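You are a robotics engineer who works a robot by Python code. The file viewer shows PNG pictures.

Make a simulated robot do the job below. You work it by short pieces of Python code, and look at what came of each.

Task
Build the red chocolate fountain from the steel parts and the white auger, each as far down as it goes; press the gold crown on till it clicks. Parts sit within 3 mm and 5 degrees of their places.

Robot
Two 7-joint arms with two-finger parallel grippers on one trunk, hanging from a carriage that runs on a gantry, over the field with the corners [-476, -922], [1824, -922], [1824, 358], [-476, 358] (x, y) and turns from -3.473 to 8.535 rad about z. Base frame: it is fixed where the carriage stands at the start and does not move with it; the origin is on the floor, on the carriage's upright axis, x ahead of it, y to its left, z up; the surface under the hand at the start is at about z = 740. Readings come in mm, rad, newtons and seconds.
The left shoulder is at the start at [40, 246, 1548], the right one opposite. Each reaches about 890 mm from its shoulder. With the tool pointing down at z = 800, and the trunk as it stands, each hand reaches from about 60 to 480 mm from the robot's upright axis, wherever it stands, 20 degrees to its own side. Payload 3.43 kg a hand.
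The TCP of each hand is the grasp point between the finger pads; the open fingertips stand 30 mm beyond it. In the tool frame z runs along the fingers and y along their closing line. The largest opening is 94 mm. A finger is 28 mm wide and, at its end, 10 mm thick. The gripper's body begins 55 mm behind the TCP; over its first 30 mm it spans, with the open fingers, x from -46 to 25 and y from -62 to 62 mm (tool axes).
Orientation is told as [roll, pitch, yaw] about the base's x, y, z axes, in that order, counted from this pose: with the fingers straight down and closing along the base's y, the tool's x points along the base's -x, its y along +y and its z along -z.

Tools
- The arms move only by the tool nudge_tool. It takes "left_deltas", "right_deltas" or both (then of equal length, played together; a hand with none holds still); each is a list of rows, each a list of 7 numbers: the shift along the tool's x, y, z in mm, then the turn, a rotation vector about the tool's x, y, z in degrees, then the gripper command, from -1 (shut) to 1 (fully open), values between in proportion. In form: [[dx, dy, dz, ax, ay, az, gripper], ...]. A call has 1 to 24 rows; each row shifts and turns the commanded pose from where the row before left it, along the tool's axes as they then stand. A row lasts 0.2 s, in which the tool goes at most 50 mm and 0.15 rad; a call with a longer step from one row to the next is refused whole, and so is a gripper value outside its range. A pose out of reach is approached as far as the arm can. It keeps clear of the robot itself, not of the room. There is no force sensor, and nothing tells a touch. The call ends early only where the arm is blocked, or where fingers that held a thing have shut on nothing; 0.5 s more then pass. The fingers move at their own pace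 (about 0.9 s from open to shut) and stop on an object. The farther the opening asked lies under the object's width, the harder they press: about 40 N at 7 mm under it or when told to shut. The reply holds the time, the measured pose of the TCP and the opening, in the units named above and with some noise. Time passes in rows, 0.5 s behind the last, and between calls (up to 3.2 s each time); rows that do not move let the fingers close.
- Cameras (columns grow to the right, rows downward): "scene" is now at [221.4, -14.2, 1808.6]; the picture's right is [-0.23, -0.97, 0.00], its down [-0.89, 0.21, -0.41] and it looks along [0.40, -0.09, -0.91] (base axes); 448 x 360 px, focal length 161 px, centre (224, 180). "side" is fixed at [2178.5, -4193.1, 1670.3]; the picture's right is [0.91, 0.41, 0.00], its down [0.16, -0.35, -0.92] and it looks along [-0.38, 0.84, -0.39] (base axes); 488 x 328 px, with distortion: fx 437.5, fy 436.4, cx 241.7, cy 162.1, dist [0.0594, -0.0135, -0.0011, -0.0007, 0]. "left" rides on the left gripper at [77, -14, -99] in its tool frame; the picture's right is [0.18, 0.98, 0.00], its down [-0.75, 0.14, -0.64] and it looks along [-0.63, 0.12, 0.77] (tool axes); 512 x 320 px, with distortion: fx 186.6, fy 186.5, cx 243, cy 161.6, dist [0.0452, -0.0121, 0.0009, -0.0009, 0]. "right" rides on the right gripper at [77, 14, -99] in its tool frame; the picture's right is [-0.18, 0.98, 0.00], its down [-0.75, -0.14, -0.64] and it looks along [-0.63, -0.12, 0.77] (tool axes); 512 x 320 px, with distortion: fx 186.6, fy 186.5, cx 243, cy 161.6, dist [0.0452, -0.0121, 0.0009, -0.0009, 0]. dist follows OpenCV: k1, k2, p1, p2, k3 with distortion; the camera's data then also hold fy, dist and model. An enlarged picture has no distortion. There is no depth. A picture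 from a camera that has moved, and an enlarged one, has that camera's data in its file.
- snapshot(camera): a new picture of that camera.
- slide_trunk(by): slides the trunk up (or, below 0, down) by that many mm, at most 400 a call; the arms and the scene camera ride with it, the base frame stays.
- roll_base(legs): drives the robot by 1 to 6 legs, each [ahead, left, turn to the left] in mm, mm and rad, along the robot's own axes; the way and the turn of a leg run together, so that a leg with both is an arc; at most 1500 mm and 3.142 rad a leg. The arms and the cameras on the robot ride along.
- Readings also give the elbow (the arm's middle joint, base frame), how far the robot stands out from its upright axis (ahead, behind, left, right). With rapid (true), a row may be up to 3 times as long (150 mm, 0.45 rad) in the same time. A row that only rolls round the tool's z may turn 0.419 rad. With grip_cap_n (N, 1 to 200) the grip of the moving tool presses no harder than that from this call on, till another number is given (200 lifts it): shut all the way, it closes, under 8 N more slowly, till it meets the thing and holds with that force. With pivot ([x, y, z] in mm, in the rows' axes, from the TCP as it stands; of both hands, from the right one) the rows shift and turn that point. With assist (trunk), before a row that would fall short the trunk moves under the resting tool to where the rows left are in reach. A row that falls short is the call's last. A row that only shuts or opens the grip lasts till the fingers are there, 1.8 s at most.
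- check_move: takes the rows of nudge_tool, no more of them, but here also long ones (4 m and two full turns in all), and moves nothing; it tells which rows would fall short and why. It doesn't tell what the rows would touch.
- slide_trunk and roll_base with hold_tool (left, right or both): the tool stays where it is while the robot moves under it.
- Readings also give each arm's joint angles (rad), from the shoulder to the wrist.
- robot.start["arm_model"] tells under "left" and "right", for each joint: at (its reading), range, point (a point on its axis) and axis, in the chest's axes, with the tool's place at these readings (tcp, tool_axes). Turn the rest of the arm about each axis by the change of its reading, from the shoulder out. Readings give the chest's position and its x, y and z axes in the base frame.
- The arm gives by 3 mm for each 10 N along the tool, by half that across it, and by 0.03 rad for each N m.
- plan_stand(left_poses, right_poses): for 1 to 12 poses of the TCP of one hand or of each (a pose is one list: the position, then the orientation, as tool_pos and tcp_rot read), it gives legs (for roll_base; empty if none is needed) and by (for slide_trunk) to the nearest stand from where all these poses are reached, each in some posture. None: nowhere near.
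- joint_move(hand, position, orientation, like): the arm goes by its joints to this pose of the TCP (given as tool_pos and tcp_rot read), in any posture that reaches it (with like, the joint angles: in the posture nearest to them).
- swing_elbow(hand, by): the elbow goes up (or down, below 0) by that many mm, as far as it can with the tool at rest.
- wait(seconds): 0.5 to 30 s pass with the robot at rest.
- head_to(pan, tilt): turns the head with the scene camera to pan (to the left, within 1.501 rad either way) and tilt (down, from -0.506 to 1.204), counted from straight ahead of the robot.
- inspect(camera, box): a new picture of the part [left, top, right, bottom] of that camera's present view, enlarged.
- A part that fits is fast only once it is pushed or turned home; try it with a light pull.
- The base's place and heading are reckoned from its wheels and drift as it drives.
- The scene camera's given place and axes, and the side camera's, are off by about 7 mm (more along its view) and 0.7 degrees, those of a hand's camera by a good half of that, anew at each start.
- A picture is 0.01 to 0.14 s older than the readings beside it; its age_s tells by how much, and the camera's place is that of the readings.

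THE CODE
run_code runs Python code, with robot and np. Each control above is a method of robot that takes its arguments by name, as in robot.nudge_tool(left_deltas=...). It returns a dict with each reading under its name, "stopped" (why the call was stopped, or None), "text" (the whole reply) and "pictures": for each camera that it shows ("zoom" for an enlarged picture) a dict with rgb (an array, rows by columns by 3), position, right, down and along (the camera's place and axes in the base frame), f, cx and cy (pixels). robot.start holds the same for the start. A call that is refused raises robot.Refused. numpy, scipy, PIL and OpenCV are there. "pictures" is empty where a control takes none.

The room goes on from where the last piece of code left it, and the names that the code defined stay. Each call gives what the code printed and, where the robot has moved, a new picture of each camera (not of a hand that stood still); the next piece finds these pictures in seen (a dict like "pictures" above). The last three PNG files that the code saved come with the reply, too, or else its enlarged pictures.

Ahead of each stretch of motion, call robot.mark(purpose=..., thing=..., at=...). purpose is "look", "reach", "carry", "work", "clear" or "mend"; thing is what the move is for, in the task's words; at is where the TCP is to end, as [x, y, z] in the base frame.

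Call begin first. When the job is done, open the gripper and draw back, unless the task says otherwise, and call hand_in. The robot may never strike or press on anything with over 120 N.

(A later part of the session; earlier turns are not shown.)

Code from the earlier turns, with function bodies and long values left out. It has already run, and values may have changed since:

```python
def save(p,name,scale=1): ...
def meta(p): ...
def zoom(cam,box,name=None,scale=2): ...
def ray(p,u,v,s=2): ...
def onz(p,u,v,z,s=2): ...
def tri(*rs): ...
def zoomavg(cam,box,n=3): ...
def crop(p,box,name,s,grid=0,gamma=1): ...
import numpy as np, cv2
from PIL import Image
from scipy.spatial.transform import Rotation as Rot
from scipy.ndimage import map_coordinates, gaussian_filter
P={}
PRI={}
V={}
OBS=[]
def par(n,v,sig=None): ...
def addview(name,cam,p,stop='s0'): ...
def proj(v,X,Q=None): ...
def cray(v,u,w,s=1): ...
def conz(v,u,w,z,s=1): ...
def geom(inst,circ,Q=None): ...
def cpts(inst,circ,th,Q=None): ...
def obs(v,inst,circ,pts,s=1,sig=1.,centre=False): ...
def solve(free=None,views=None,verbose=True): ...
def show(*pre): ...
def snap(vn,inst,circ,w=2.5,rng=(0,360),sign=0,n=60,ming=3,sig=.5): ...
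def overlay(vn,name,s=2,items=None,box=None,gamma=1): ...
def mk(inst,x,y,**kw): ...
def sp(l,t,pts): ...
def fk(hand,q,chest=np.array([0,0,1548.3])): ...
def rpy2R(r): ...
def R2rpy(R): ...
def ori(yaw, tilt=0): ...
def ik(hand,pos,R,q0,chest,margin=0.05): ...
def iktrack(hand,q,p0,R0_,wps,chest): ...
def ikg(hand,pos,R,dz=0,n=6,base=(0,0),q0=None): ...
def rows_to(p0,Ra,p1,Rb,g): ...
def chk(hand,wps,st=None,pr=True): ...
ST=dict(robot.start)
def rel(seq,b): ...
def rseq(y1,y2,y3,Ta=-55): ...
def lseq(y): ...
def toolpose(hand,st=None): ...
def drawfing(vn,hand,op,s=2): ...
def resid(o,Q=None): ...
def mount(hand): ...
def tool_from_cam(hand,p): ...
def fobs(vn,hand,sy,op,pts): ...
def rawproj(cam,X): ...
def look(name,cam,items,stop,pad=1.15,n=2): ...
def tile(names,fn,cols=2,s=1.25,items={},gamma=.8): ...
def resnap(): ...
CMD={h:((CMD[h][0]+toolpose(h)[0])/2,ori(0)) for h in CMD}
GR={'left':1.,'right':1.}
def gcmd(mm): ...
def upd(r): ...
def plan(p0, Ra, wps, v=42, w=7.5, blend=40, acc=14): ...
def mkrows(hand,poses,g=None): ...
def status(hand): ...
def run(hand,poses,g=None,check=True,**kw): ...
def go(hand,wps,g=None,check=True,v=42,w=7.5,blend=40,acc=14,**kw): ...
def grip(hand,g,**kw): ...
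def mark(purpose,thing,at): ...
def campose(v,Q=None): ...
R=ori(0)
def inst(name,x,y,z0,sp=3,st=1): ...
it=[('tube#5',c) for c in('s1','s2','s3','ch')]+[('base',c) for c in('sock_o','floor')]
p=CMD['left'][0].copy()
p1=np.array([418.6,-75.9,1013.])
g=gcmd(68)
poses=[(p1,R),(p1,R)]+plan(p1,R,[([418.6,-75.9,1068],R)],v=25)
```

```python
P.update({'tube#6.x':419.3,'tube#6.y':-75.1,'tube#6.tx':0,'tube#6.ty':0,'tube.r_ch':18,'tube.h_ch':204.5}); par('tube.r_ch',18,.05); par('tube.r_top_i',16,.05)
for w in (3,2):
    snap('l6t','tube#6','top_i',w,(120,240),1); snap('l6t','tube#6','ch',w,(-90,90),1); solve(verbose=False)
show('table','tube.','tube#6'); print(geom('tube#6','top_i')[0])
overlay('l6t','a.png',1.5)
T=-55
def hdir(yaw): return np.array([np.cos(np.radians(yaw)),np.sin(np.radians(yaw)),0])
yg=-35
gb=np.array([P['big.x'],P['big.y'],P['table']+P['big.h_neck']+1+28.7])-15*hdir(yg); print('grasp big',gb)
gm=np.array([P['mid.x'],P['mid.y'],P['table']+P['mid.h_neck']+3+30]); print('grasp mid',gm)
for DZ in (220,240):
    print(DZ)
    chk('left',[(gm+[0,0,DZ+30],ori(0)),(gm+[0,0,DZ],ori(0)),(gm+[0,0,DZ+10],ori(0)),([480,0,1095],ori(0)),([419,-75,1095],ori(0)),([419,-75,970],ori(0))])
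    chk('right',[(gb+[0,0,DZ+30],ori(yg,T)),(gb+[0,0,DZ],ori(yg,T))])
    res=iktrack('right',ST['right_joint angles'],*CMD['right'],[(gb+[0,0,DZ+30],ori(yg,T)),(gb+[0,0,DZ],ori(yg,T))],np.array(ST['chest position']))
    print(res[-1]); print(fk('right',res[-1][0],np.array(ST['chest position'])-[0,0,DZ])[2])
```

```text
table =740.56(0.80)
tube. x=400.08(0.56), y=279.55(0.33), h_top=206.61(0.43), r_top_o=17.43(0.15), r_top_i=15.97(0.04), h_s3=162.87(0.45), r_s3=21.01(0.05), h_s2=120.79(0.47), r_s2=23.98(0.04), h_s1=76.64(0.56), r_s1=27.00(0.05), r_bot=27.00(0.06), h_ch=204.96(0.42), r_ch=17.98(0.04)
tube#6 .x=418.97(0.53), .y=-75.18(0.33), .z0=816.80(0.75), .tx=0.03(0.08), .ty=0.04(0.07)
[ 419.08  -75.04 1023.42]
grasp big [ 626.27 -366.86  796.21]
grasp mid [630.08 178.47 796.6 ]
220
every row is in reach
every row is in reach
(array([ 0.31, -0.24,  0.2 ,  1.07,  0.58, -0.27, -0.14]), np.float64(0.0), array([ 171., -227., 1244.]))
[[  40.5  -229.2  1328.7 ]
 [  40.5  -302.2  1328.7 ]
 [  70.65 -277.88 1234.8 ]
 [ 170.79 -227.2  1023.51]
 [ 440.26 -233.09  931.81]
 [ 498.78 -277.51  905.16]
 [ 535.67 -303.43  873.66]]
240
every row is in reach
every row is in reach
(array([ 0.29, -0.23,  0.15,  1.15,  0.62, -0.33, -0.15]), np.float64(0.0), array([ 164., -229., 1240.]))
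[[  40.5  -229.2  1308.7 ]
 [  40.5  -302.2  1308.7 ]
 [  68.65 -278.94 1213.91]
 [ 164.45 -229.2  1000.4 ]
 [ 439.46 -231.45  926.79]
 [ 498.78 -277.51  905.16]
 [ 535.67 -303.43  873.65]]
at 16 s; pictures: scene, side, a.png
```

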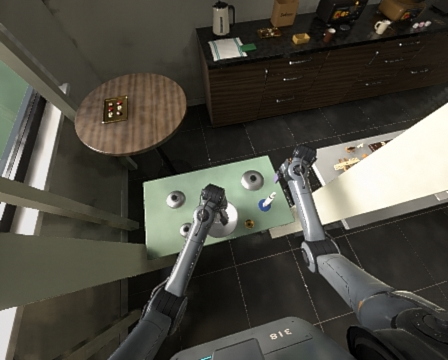

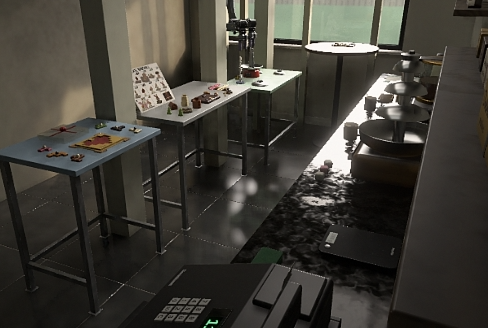

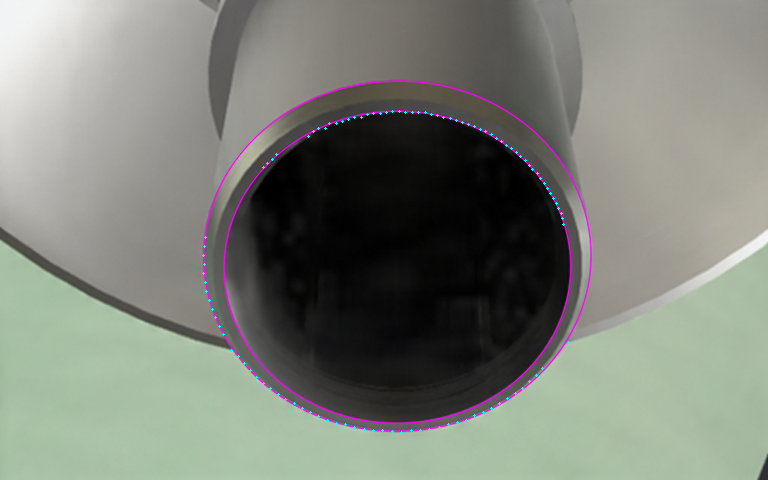

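```python
def run2(pl,pr,gl=None,gr=None,check=True,**kw):
    n=max(len(pl),len(pr)); pl=pl+[pl[-1]]*(n-len(pl)); pr=pr+[pr[-1]]*(n-len(pr))
    a=mkrows('left',pl,gl); b=mkrows('right',pr,gr)
    if check:
        t=robot.check_move(left_deltas=a,right_deltas=b)['text']
        if 'every row' not in t: raise RuntimeError(t)
    r=robot.nudge_tool(left_deltas=a,right_deltas=b,**kw); upd(r); CMD['left']=pl[-1]; CMD['right']=pr[-1]; GR['left']=a[-1][6]; GR['right']=b[-1][6]; status('left'); status('right'); return r
yg=-32
gb=np.array([P['big.x'],P['big.y'],741.2+P['big.h_neck']+1+28.7])-15*hdir(yg)
mark('reach','big steel tier',gb)
r=run2(plan(*CMD['left'],[([gm[0],gm[1],1066],ori(0))]),plan(*CMD['right'],[([gb[0],gb[1],1066],ori(yg,T))]),gr=gcmd(76))
print(fk('right',ST['right_joint angles'],np.array(ST['chest position'])-[0,0,240])[2])
print(fk('left',ST['left_joint angles'],np.array(ST['chest position'])-[0,0,240])[2])
```

```text
left t 19.1 pos [ 629.6  179.5 1066.4] err [-0.48  1.03  0.4 ] roterr deg [-0.    0.23  0.06] open 67.5 q [0.66, 0.002, -0.005, 0.876, -0.154, -1.539, 0.157] elbow [270.4, 192.8, 1298.5] chest [-1.3, -55.0, 1548.0]
right t 19.1 pos [ 626.  -368.6 1065.3] err [ 0.17 -1.08 -0.7 ] roterr deg [-0.   -0.07  0.19] open 76.4 q [0.243, -0.187, 0.079, 1.285, 0.609, -0.457, -0.161] elbow [150.0, -240.6, 1232.2] chest [-1.3, -55.0, 1548.0]
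[[  38.7  -228.2  1308.  ]
 [  38.7  -301.2  1308.  ]
 [  62.7  -282.29 1211.13]
 [ 149.22 -240.63  992.  ]
 [ 430.28 -240.61  946.62]
 [ 492.89 -285.75  934.35]
 [ 531.25 -309.53  902.92]]
[[  38.7   118.2  1308.  ]
 [  38.7   191.2  1308.  ]
 [ 101.07  191.44 1227.71]
 [ 271.21  191.7  1059.56]
 [ 553.    191.21 1018.58]
 [ 630.1   178.96 1015.86]
 [ 629.92  178.95  960.86]]
at 19 s; pictures: scene, right, left, side
```

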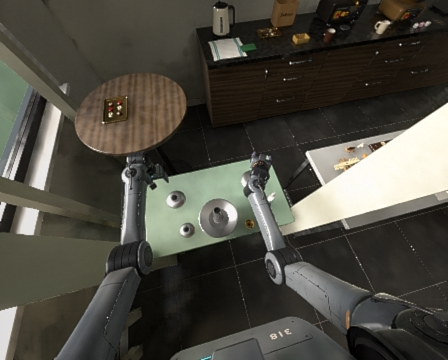

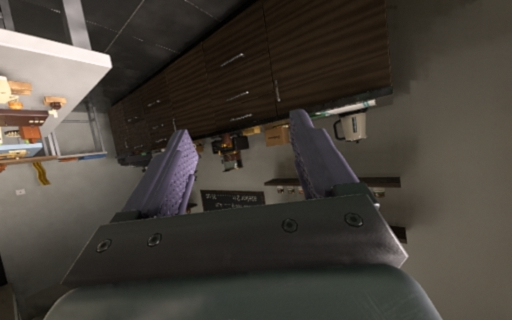

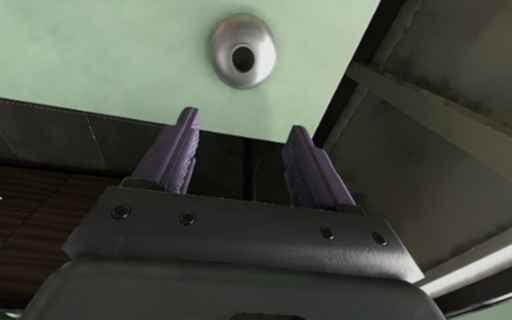

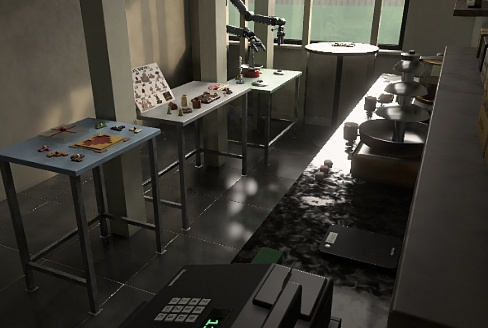

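```python
look('l7m','left',[('mid','top_o')],'s7'); look('s7b','scene',[('base','rim'),('tube#6','ch'),('small','bot')],'s7',n=3); look('s7m','scene',[('mid','bot'),('small','bot')],'s7')
def trunk(by):
    z0=ST['chest position'][2]; r=robot.slide_trunk(by=by); upd(r); dz=ST['chest position'][2]-z0; print('trunk',dz)
    for h in CMD: CMD[h]=(CMD[h][0]+[0,0,dz],CMD[h][1]); status(h)
trunk(-240)
look('l8m','left',[('mid','top_o'),('mid','neck')],'s8'); look('r8g','right',[('big','top_o'),('big','neck')],'s8',pad=1.25); look('r8w','right',[('big','bot'),ST['right_tool_pos']],'s8')
look('d8','side',[('big','bot'),('mid','bot'),('auger','top')],'s8',n=4)
look('s8b','scene',[('base','rim'),('tube#6','ch')],'s8',n=3); look('s8g','scene',[('big','bot'),('auger','top')],'s8')
tile(['l8m','r8g','r8w','d8','s8b','s8g'],'a.png',items={'l8m':[('mid','top_o'),('mid','neck')],'r8g':[('big','top_o'),('big','neck')],'r8w':[('big','bot')],'s8b':[('tube#6','ch'),('base','rim')]})
```

```text
trunk -241.0999999999999
left t 22.4 pos [630.9 177.2 827.1] err [ 0.82 -1.27  2.2 ] roterr deg [-0.    0.23  0.06] open 67.5 q [0.658, 0.005, 0.0, 0.883, -0.201, -1.545, 0.199] elbow [274.4, 192.3, 1060.2] chest [-0.1, -55.2, 1306.9]
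right t 22.4 pos [ 628.3 -368.7  826.2] err [ 2.47 -1.18  1.3 ] roterr deg [-0.   -0.07  0.31] open 76.4 q [0.244, -0.187, 0.08, 1.286, 0.611, -0.461, -0.164] elbow [151.7, -240.5, 994.1] chest [-0.1, -55.2, 1306.9]
at 22 s; pictures: scene, right, left, side, a.png
```

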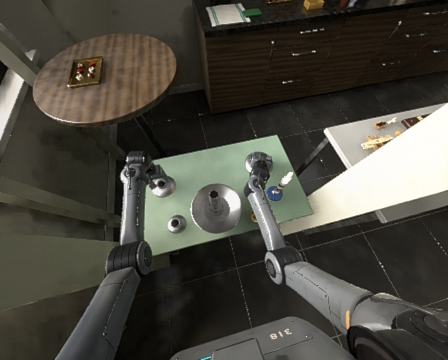

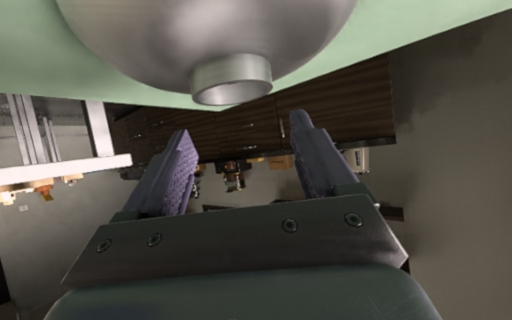

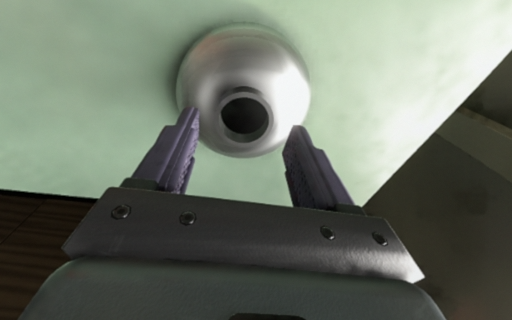

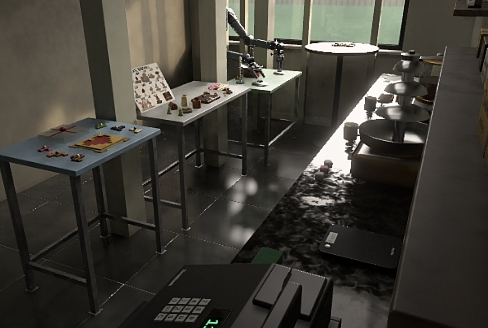

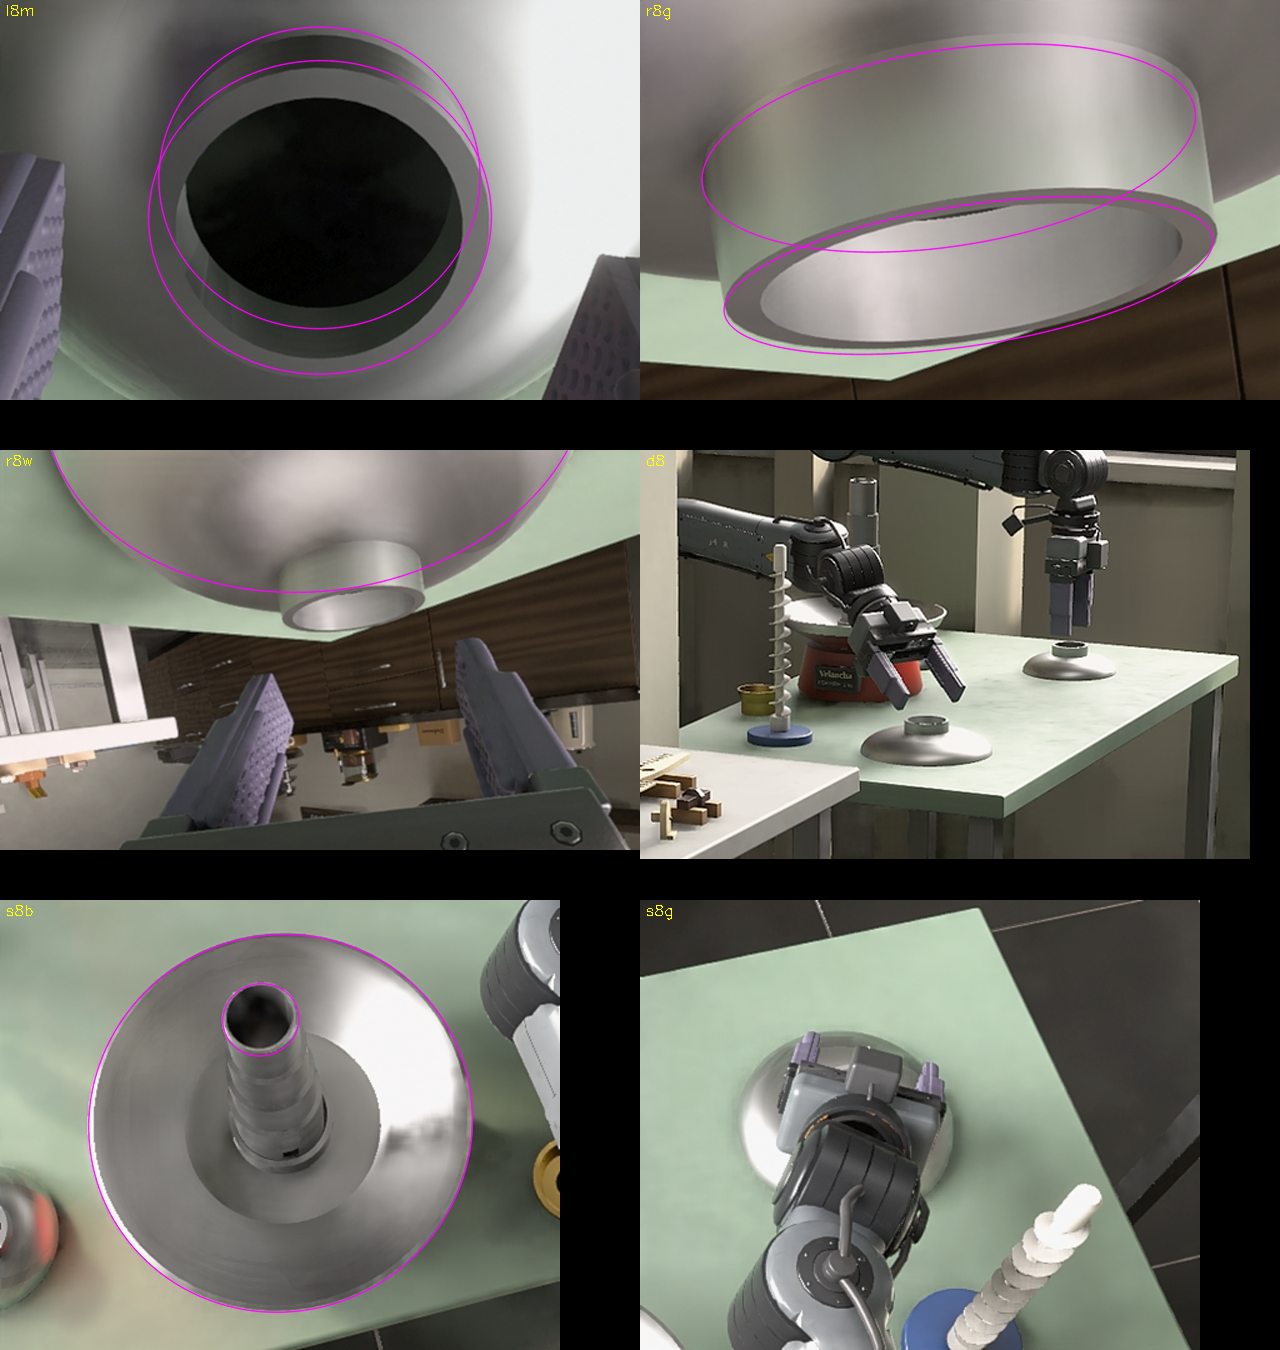

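```python
def tool_est(vn):
    v=V[vn]; hand=v['cam']; o,Rc=campose(v)
    m=dict(v); om,Rm=mount(hand); m.update(position=om,right=Rm[:,0],down=Rm[:,1],along=Rm[:,2],stop='none'); om,Rm=campose(m)
    u,_,vt=np.linalg.svd(Rc@Rm.T); R_=u@vt; return o-R_@om,R_
for k in list(P):
    if '@' in k and '.p' in k: PRI[k]=(0,.7)
for w in (9,4,1.5):
    snap('l8m','mid','top_o',w,(-110,110)); snap('l8m','mid','top_i',w,(120,240),1); snap('l7m','mid','top_o',min(w,4)); snap('l7m','mid','top_i',min(w,4),(120,240),1)
    snap('r8g','big','top_o',w,(0,360),1)
    if w<9: snap('r8g','big','top_i',w,(0,360),-1); snap('r8g','big','neck',w,(90,200))
    for s_ in('s7b','s8b'):
        snap(s_,'base','rim',min(w,2),(170,390)); snap(s_,'base','floor',min(w,2),(60,280)); snap(s_,'tube#6','top_i',min(w,1.5),(110,250),1)
    snap('s7m','small','top_i',1.5,(140,310),1); snap('s7m','mid','top_i',1.5,(130,300),1)
    solve(verbose=False)
show('table','scene.','left.','right.','left@s8','right@s8','big.','mid.','tube#6')
for vn,t in(('l8m','mid'),('r8g','big')):
    p_,R_=tool_est(vn); print(t,'tool',p_,'neck-tool',geom(t,'neck')[0]-p_, 'in tool',R_.T@(geom(t,'neck')[0]-p_),np.degrees(Rot.from_matrix(R_@CMD[V[vn]['cam']][1].T).as_rotvec()))
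tile(['l8m','r8g','s7b','s8b'],'a.png')
```

```text
table =740.03(0.53)
scene. p0=-2.41(1.10), r0=-0.13(0.07), p1=-5.07(1.17), r1=0.00(0.06), p2=11.11(0.89), r2=0.90(0.05)
left. p0=-0.72(0.16), r0=0.32(0.06), p1=0.03(0.34), r1=-0.07(0.05), p2=5.44(0.54), r2=0.14(0.04)
right. p0=3.57(0.25), r0=0.13(0.07), p1=-2.76(0.35), r1=-0.48(0.08), p2=3.73(0.55), r2=0.06(0.06)
left@s8 .p0=0.12(0.35), .r0=0.02(0.07), .p1=-0.43(0.36), .r1=0.01(0.08), .p2=-0.65(0.43), .r2=0.00(0.08)
right@s8 .p0=-0.21(0.33), .r0=-0.00(0.06), .p1=-0.07(0.45), .r1=-0.01(0.08), .p2=0.56(0.49), .r2=0.04(0.06)
big. x=638.84(0.42), y=-375.43(0.33), h_top=39.97(0.41), r_top_o=28.41(0.06), r_top_i=24.37(0.05), r_bot=84.06(0.26), h_neck=25.96(0.43), r_neck=28.45(0.05), h_low=23.88(0.44), r_low=24.31(0.05)
mid. x=630.64(0.50), y=178.59(0.31), h_top=36.81(0.47), r_top_o=25.39(0.06), r_top_i=21.34(0.06), r_bot=66.34(0.53), h_neck=22.84(0.53), r_neck=25.41(0.05), h_low=20.84(0.50), r_low=21.30(0.05)
tube#6 .x=419.26(0.39), .y=-75.14(0.32), .z0=816.28(0.54), .tx=0.06(0.08), .ty=0.05(0.07)
mid tool [629.77 178.41 826.92] neck-tool [  0.87   0.18 -64.05] in tool [-1.13  0.13 64.04] [0.05 0.24 0.1 ]
big tool [ 626.08 -368.39  826.11] neck-tool [ 12.76  -7.03 -60.12] in tool [40.9   0.64 46.41] [ 0.09 -0.05  0.18]
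at 22 s; pictures: a.png
```

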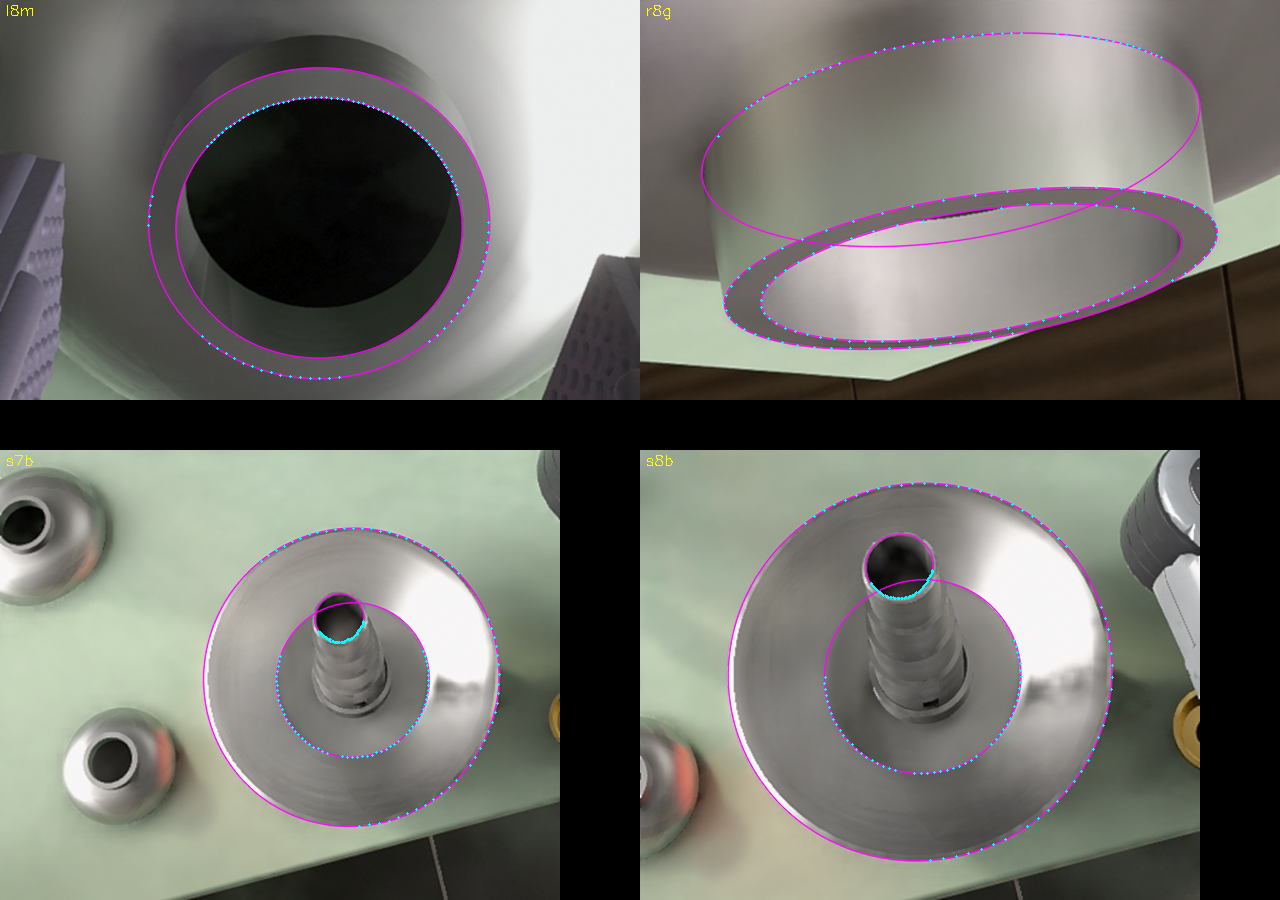

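```python
pl=CMD['left'][0]+[.7,.2,-31]; pr=CMD['right'][0]+[0,.8,-30.3]
mark('reach','big and middle steel tiers',pr)
r=run2(plan(*CMD['left'],[(pl,ori(0))],v=15,acc=7),plan(*CMD['right'],[(pr,ori(yg,T))],v=15,acc=7),gl=gcmd(61),gr=gcmd(67))
look('l9m','left',[('mid','top_o'),('mid','neck')],'s9'); look('r9g','right',[('big','top_o'),('big','neck')],'s9',pad=1.6)
for w in (9,4,1.5):
    snap('l9m','mid','top_o',w,(-70,70)); snap('l9m','mid','top_i',w,(120,240),1)
    solve(free=['left@s9'],verbose=False)
for vn,t in(('l9m','mid'),('r9g','big')):
    p_,R_=tool_est(vn); print(t,'tool',p_,'neck-tool',geom(t,'neck')[0]-p_, 'in tool',R_.T@(geom(t,'neck')[0]-p_))
look('d9','side',[('big','bot'),('mid','bot')],'s9',n=4)
tile(['l9m','r9g'],'a.png',items={'r9g':[('big','top_o'),('big','neck')]})
c=proj(V['d9'],geom('big','neck')[0])[0].astype(int); crop(V['d9'],(c[0]-70,c[1]-100,c[0]+170,c[1]+40),'b.png',5,0,.8)
```

```text
left t 23.7 pos [629.2 178.9 796.1] err [-1.58  0.23  2.2 ] roterr deg [-0.    0.23  0.06] open 60.6 q [0.684, 0.012, -0.023, 0.752, -0.183, -1.438, 0.19] elbow [279.9, 195.4, 1064.1] chest [-0.3, -55.2, 1306.9]
right t 23.7 pos [ 626.6 -367.6  797.1] err [ 0.77 -0.88  2.5 ] roterr deg [-0.   -0.07  0.31] open 67.0 q [0.258, -0.18, 0.096, 1.182, 0.572, -0.386, -0.108] elbow [155.5, -244.7, 991.7] chest [-0.3, -55.2, 1306.9]
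mid tool [629.89 178.41 795.4 ] neck-tool [  0.75   0.19 -32.53] in tool [-0.91  0.2  32.53]
big tool [ 627.   -365.95  796.35] neck-tool [ 11.84  -9.48 -30.35] in tool [16.19 -1.83 29.77]
at 24 s; pictures: scene, right, left, side, a.png, b.png
```

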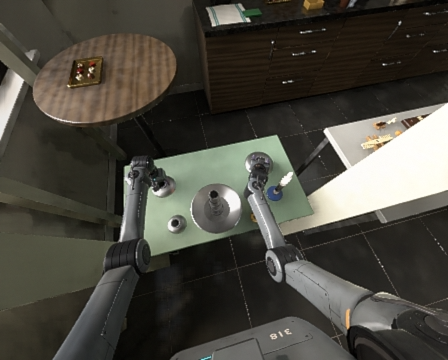

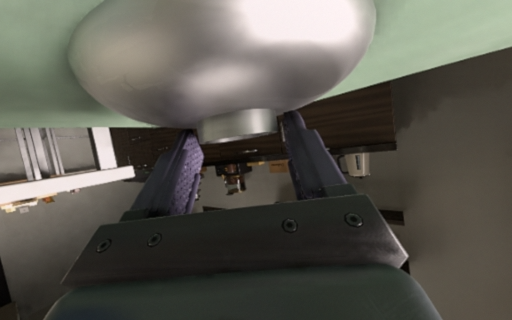

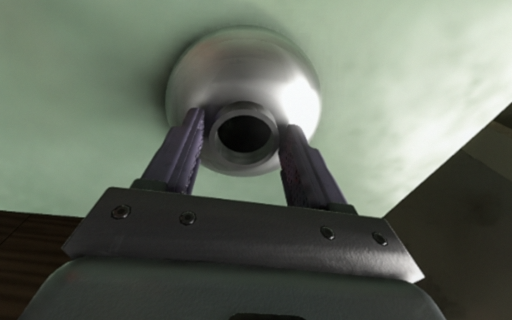

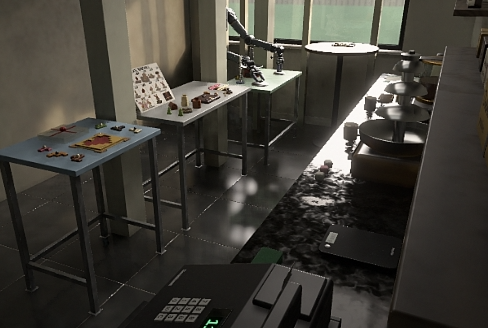

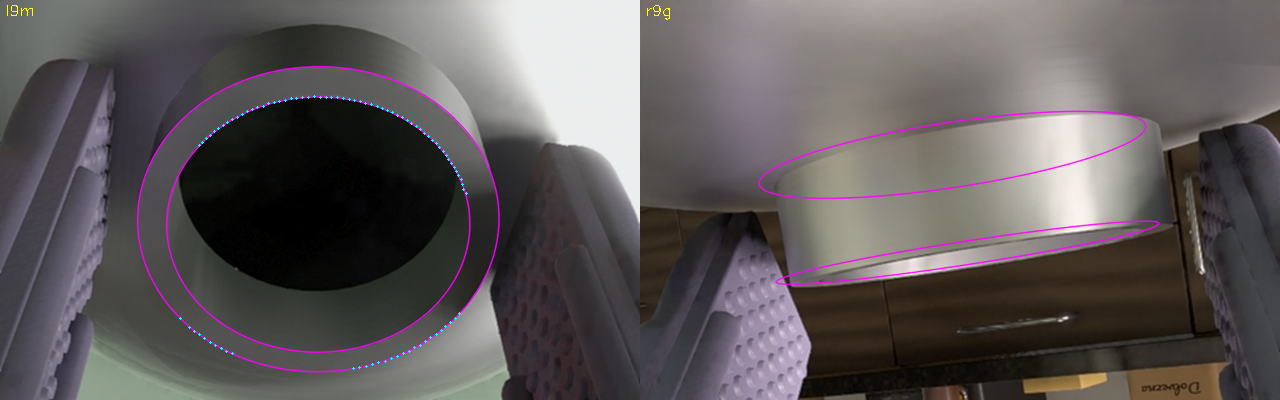

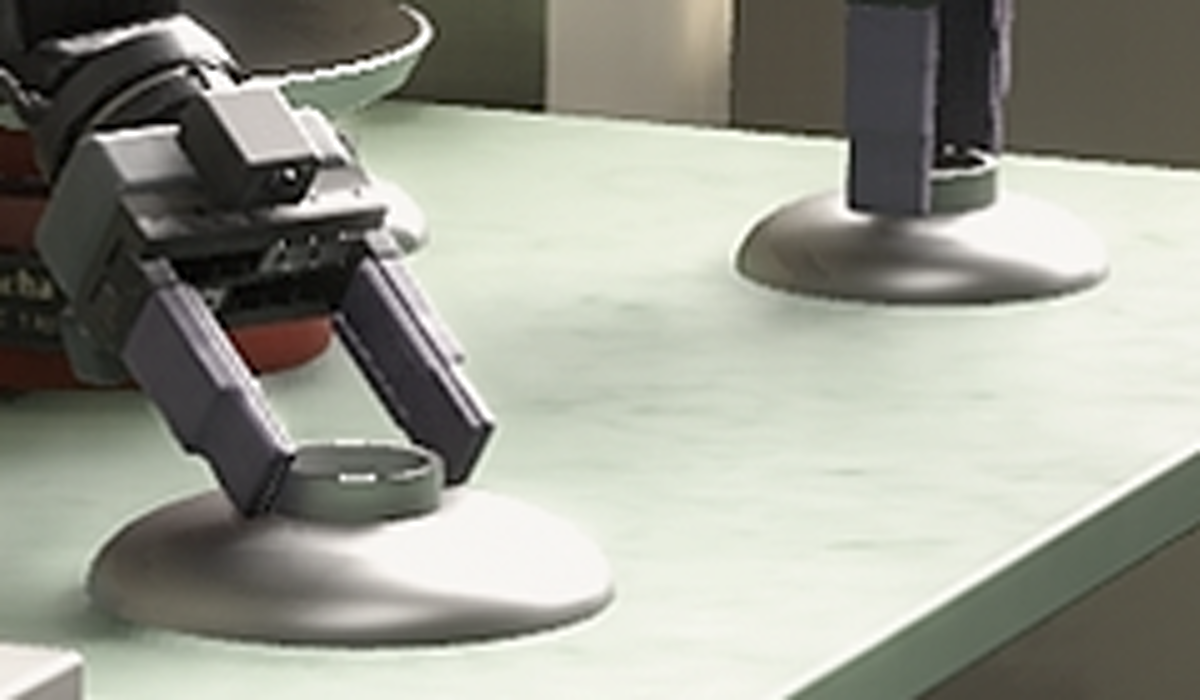

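```python
r=run2([CMD['left']],[CMD['right']],-1,-1,check=False)
assert abs(ST['left_opening']-50.5)<2.5 and abs(ST['right_opening']-56.5)<2.5
rg0=zoom('right',[150,75,330,187]); lg0=zoom('left',[160,80,330,186])
mark('carry','big and middle steel tiers',CMD['right'][0]+[0,0,240])
trunk(240)
rg1=zoom('right',[150,75,330,187]); lg1=zoom('left',[160,80,330,186])
save(np.vstack([np.hstack([rg0['rgb'],rg1['rgb']]),np.hstack([lg0['rgb'],lg1['rgb']])]),'a.png',1.25)
TX=geom('tube#6','top_i')[0]; print(TX)
for y in (15,30,45,60):
    q=TX-15*hdir(y); q[2]=1090
    chk('right',[([560,-250,1090],ori((yg+y)/2,T)),(q,ori(y,T)),(q-[0,0,170],ori(y,T)),(q-[0,0,140]-70*hdir(y),ori(y,T))])
```

```text
left t 25.4 pos [630.4 178.1 793.8] err [-0.38 -0.57 -0.1 ] roterr deg [-0.    0.23  0.06] open 49.2 q [0.686, 0.012, -0.023, 0.749, -0.183, -1.435, 0.19] elbow [279.9, 195.4, 1064.1] chest [-0.3, -55.1, 1306.9]
right t 25.4 pos [ 626.4 -367.5  797.1] err [ 0.57 -0.78  2.5 ] roterr deg [-0.   -0.07  0.31] open 56.3 q [0.258, -0.18, 0.096, 1.182, 0.572, -0.386, -0.108] elbow [155.5, -244.7, 991.7] chest [-0.3, -55.1, 1306.9]
trunk 241.0
left t 28.9 pos [ 628.7  179.2 1035.6] err [-2.08  0.53  0.7 ] roterr deg [-0.    0.23  0.06] open 49.2 q [0.684, 0.012, -0.021, 0.75, -0.178, -1.435, 0.185] elbow [278.6, 195.1, 1305.2] chest [0.7, -55.4, 1547.9]
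right t 28.9 pos [ 626.6 -367.7 1034.3] err [ 0.77 -0.98 -1.3 ] roterr deg [0.06 0.03 0.31] open 56.3 q [0.258, -0.178, 0.096, 1.178, 0.569, -0.384, -0.105] elbow [155.9, -243.0, 1234.4] chest [0.7, -55.4, 1547.9]
[ 419.46  -74.98 1022.71]
every row is in reach
every row is in reach
every row is in reach
every row is in reach
at 29 s; pictures: scene, right, left, side, a.png
```

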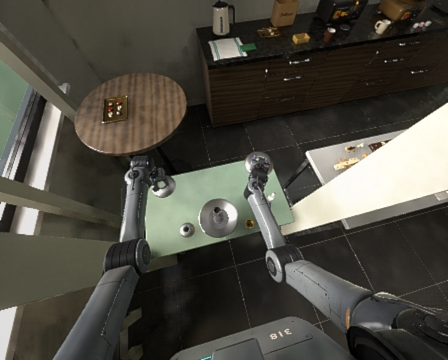

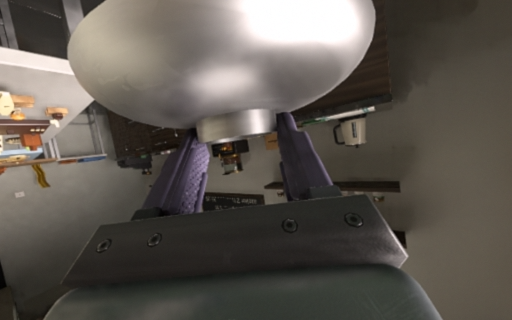

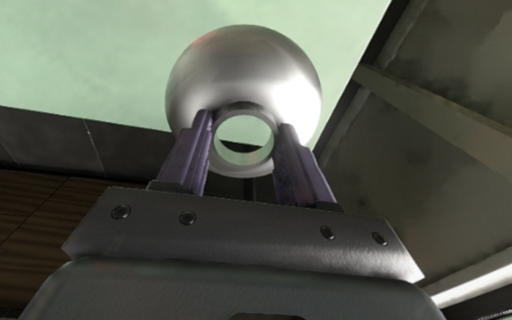

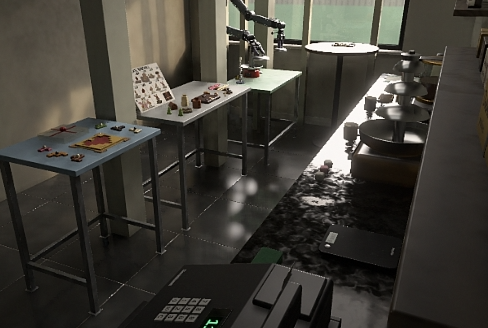

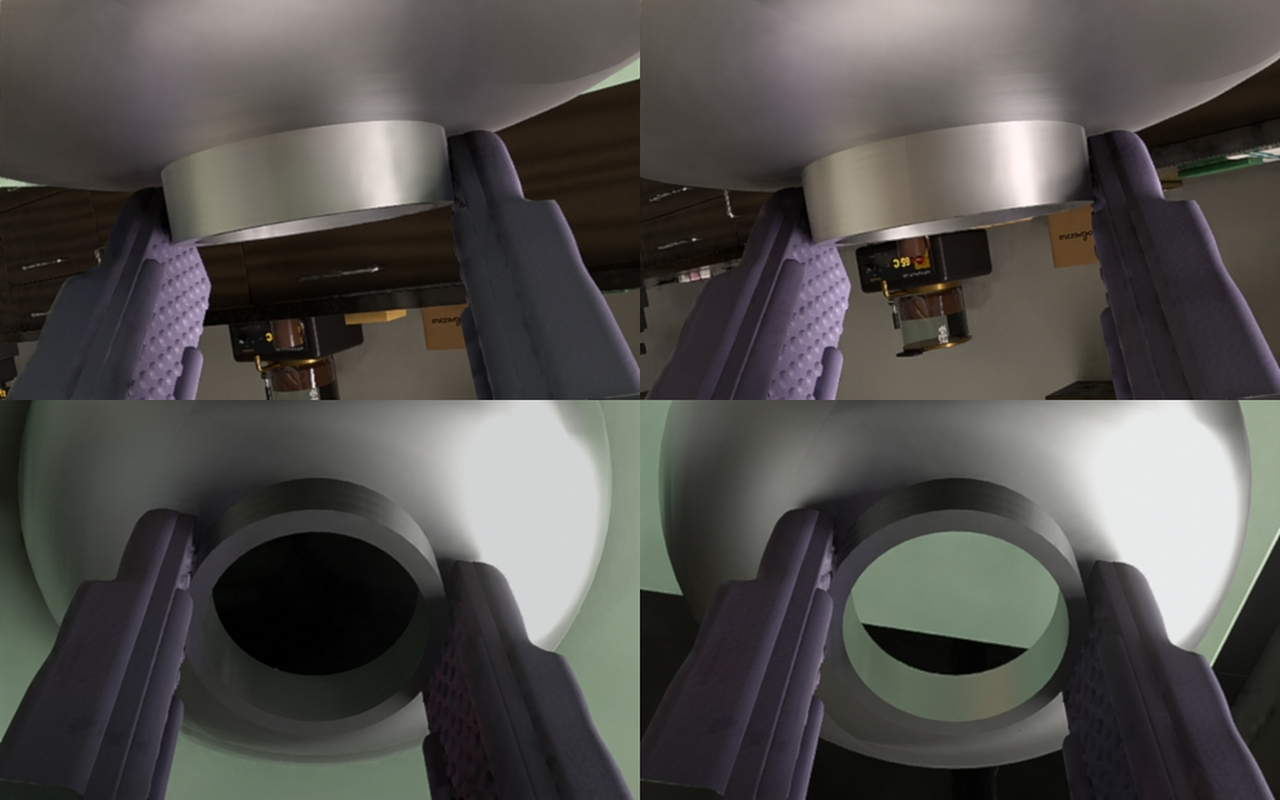

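```python
yb=52; Rb=ori(yb,T)
q=TX-15*hdir(yb); q[2]=1096
mark('carry','big steel tier',[q[0],q[1],925])
r=go('right',[([560,-255,1096],ori(2,T)),(q,Rb),([q[0],q[1],1022],Rb)],blend=[50,14],v=36,acc=10)
inst('big#10',TX[0],TX[1],ST['right_tool_pos'][2]-56.3,3,.7)
look('s10b','scene',[('big#10','bot'),('base','rim')],'s10',n=3); look('r10','right',[('big#10','neck'),('tube#6','ch')],'s10',pad=1.3); look('d10','side',[('base','rim'),('tube#6','ch')],'s10',n=4)
it=[('big#10','top_o'),('big#10','top_i'),('big#10','bot'),('tube#6','ch')]
c=proj(V['s10b'],geom('big#10','top_o')[0])[0].astype(int)
overlay('s10b','a.png',4.5,it,box=(c[0]-110,max(0,c[1]-110),c[0]+110,c[1]+110),gamma=.8); overlay('r10','b.png',2,it+[('big#10','neck')]); overlay('d10','c.png',4,it,box=(130,50,340,250))
```

```text
right t 32.7 pos [ 410.7  -88.9 1021.1] err [ 0.47 -2.1  -0.9 ] roterr deg [-0.14 -0.18 -0.19] open 56.3 q [-0.241, 0.01, -0.117, 1.662, -0.716, -0.511, -0.14] elbow [-12.3, -303.4, 1212.2] chest [0.7, -55.4, 1548.4]
at 33 s; pictures: scene, right, side, a.png, b.png, c.png
```

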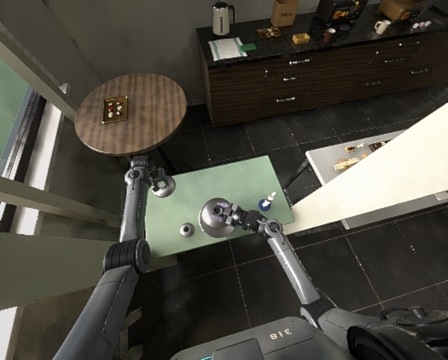

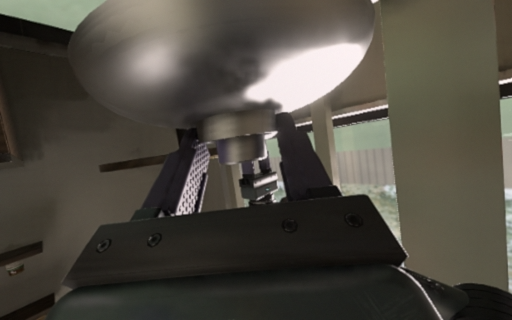

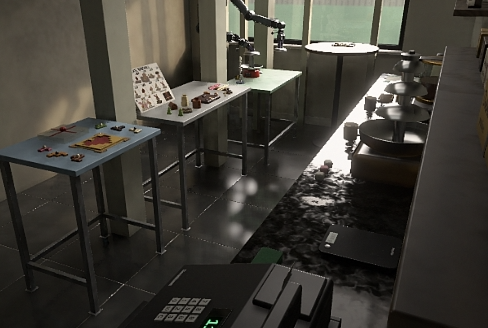

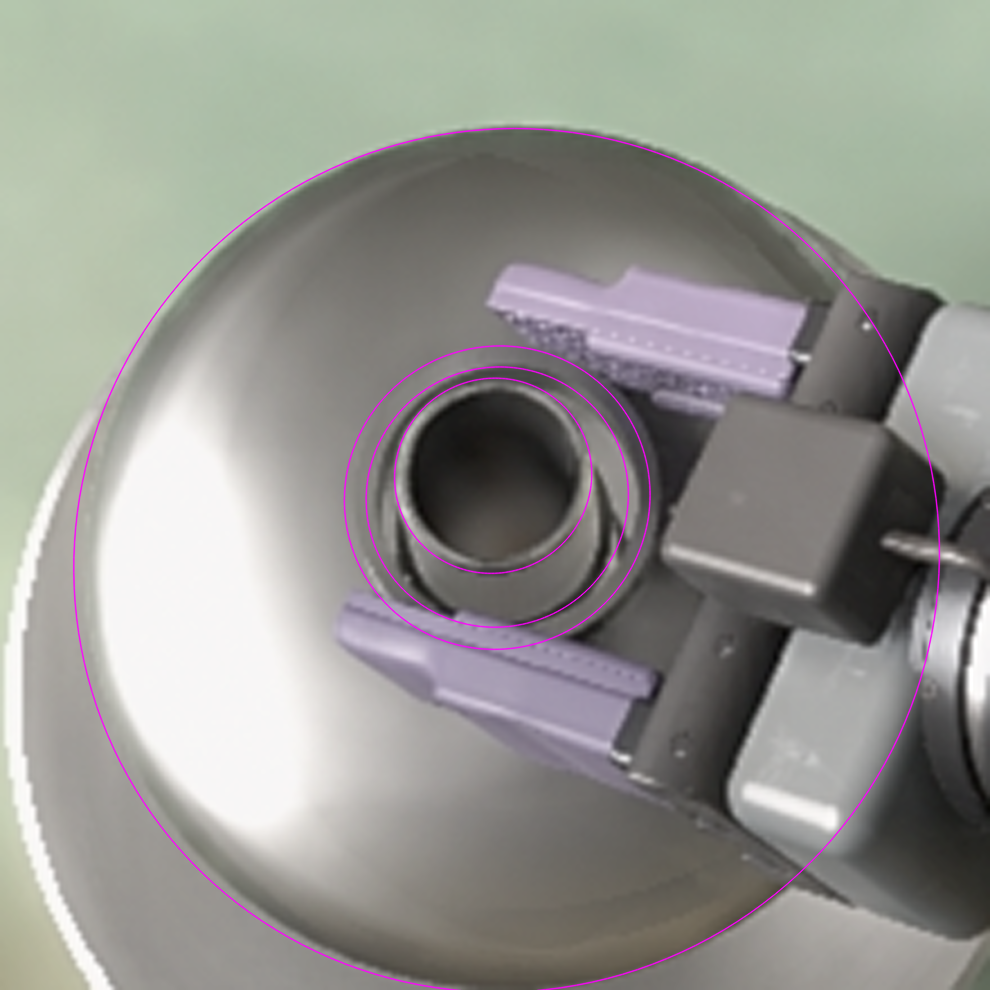

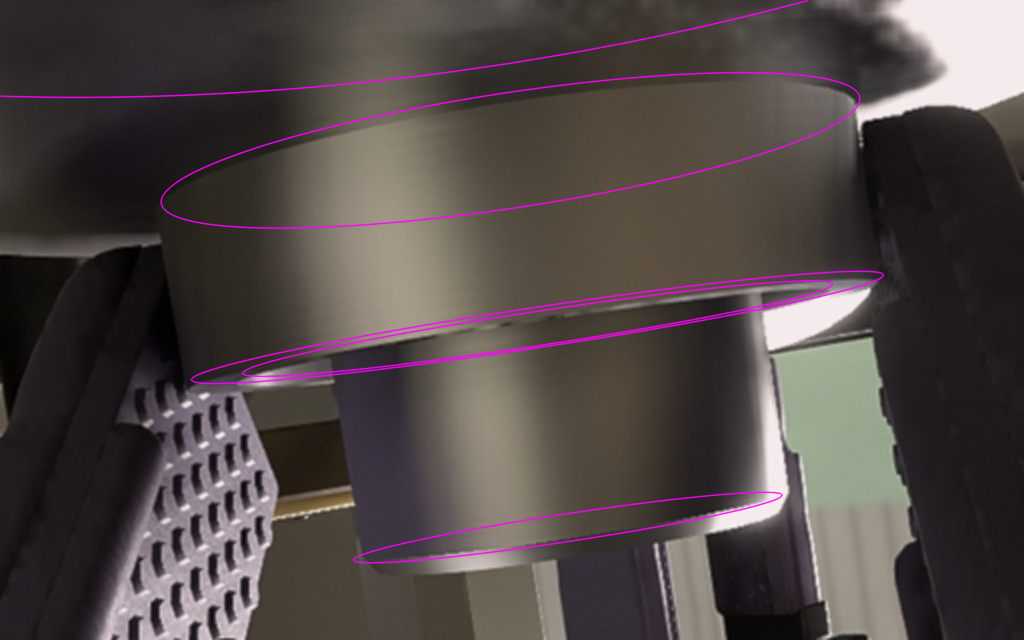

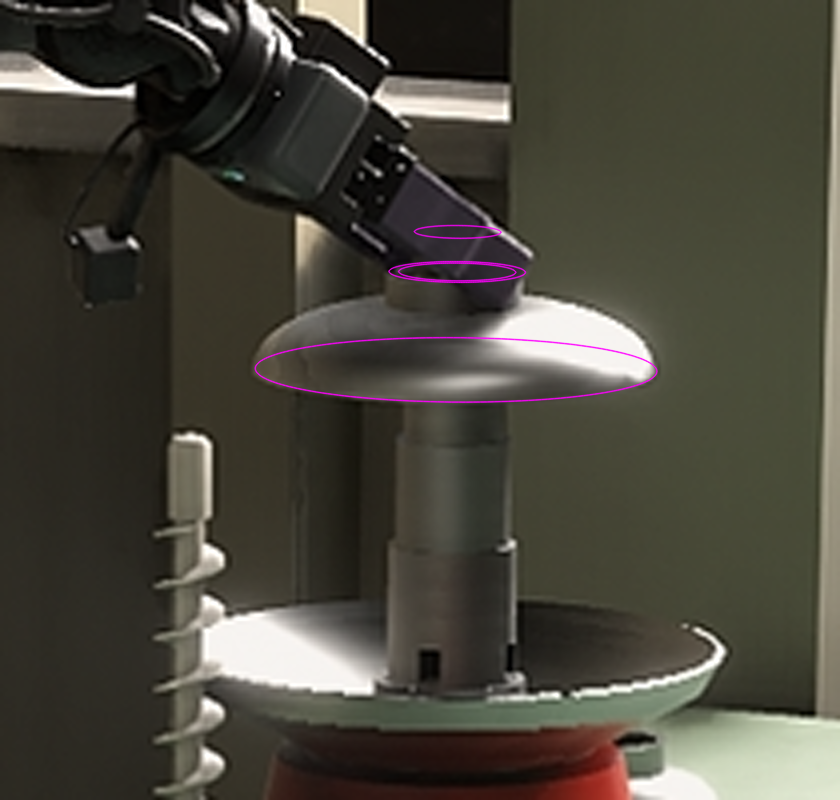

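```python
def silh(vn,inst_,circ,h0,h1,w=4,sides=(-1,1),sig=.5,ming=3,n=12):
    # outline of a cylinder with the radius of circ, from h0 to h1 measured from that circle
    v=V[vn]; g=gaussian_filter(v['rgb'].astype(float),(.7,.7,0)); c,ax,r=geom(inst_,circ); o,_=campose(v)
    d=o-c; d-=ax*(d@ax); D=np.linalg.norm(d); d/=D; e=np.cross(ax,d); out=[]; ts=np.arange(-w,w+.01,.1)
    for s in sides:
        off=r*(d*r/D+s*e*np.sqrt(1-(r/D)**2))
        for h in np.linspace(h0,h1,n):
            a=proj(v,c+ax*h+off)[0]; t=proj(v,c+ax*(h+1)+off)[0]-a; nn=np.array([t[1],-t[0]])/np.linalg.norm(t)
            if not(w+2<a[0]<g.shape[1]-w-2 and w+2<a[1]<g.shape[0]-w-2): continue
            def samp(tt):
                q=a+np.outer(tt,nn)-.5; return np.stack([map_coordinates(g[...,k],[q[:,1],q[:,0]],order=1) for k in range(3)],1)
            m=np.linalg.norm(samp(ts+.5)-samp(ts-.5),axis=1)/1.732; i=m.argmax()
            if 0<i<len(ts)-1 and m[i]>ming: out.append(a+ts[i]*nn)
    key=('S',vn,inst_,circ); OBS[:]=[o for o in OBS if o.get('key')!=key]
    if not out: return
    pts=np.array(out); SIL[key]=pts
    def fn(Q):
        c,ax,r=geom(inst_,circ,Q); o,Rc=campose(v,Q); dd=np.c_[(pts-[v['cx'],v['cy']])/v['f'],np.ones(len(pts))]@Rc.T
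        nn=np.cross(dd,ax); nn/=np.linalg.norm(nn,axis=1)[:,None]
        return (abs(nn@(o-c))-r)*v['f']/((c-o)@Rc[:,2])
    OBS.append(dict(v='S'+vn,key=key,inst=inst_,circ=circ,fn=fn,sig=sig*max(1,(len(out)/4)**.5),k=.6))
SIL={}
_overlay0=overlay
def overlay(vn,name,s=2,items=None,box=None,gamma=1):
    a=_overlay0(vn,None,s,items,box,gamma); off=np.array(box[:2]) if box else 0
    for k,pts in SIL.items():
        if k[1]==vn:
            for q in (pts-off)*s-.5: cv2.circle(a,(int(round(q[0])),int(round(q[1]))),1,(255,255,0),-1)
    if name: Image.fromarray(a).save(name)
    return a
P['big#10.x']-=1;P['big#10.y']-=2; P['right@s10.p0']=0
fr=['big#10','right@s10','scene@s10']
for w in (2,1.5):
    snap('s10b','tube#6','top_i',w,(110,250),1); snap('s10b','big#10','bot',w,(-30,70),1); snap('s10b','big#10','top_o',w,(-130,-60),-1); snap('s10b','big#10','top_i',1,(0,120),1)
    solve(free=fr,verbose=False)
for w in (10,4,2):
    snap('r10','big#10','neck',w,(180,290),-1); silh('r10','tube#6','ch',-14,-2,w); silh('r10','big#10','top_o',-12,-2,w,ming=1.5)
    if w<10: snap('r10','big#10','top_o',w,(180,290),-1)
    solve(free=fr,verbose=False)
show(*fr); print('offset',geom('tube#6','s3')[0]-geom('big#10','low')[0])
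overlay('s10b','a.png',4.5,None,box=(c[0]-110,max(0,c[1]-110),c[0]+110,c[1]+110),gamma=.8); overlay('r10','b.png',2,[('tube#6','ch')],gamma=.6)
```

```text
big#10 .x=419.25(0.18), .y=-76.93(0.20), .z0=965.22(0.47), .tx=-0.06(0.14), .ty=0.40(0.19)
right@s10 .p0=-0.53(0.20), .r0=0.02(0.08), .p1=-0.04(0.45), .r1=-0.04(0.07), .p2=-0.71(0.22), .r2=0.01(0.08)
scene@s10 .p0=-0.04(0.38), .r0=-0.00(0.03), .p1=0.04(0.39), .r1=-0.01(0.03), .p2=-0.07(0.49), .r2=0.00(0.04)
offset [  0.2    1.75 -10.11]
at 33 s; pictures: a.png, b.png
```

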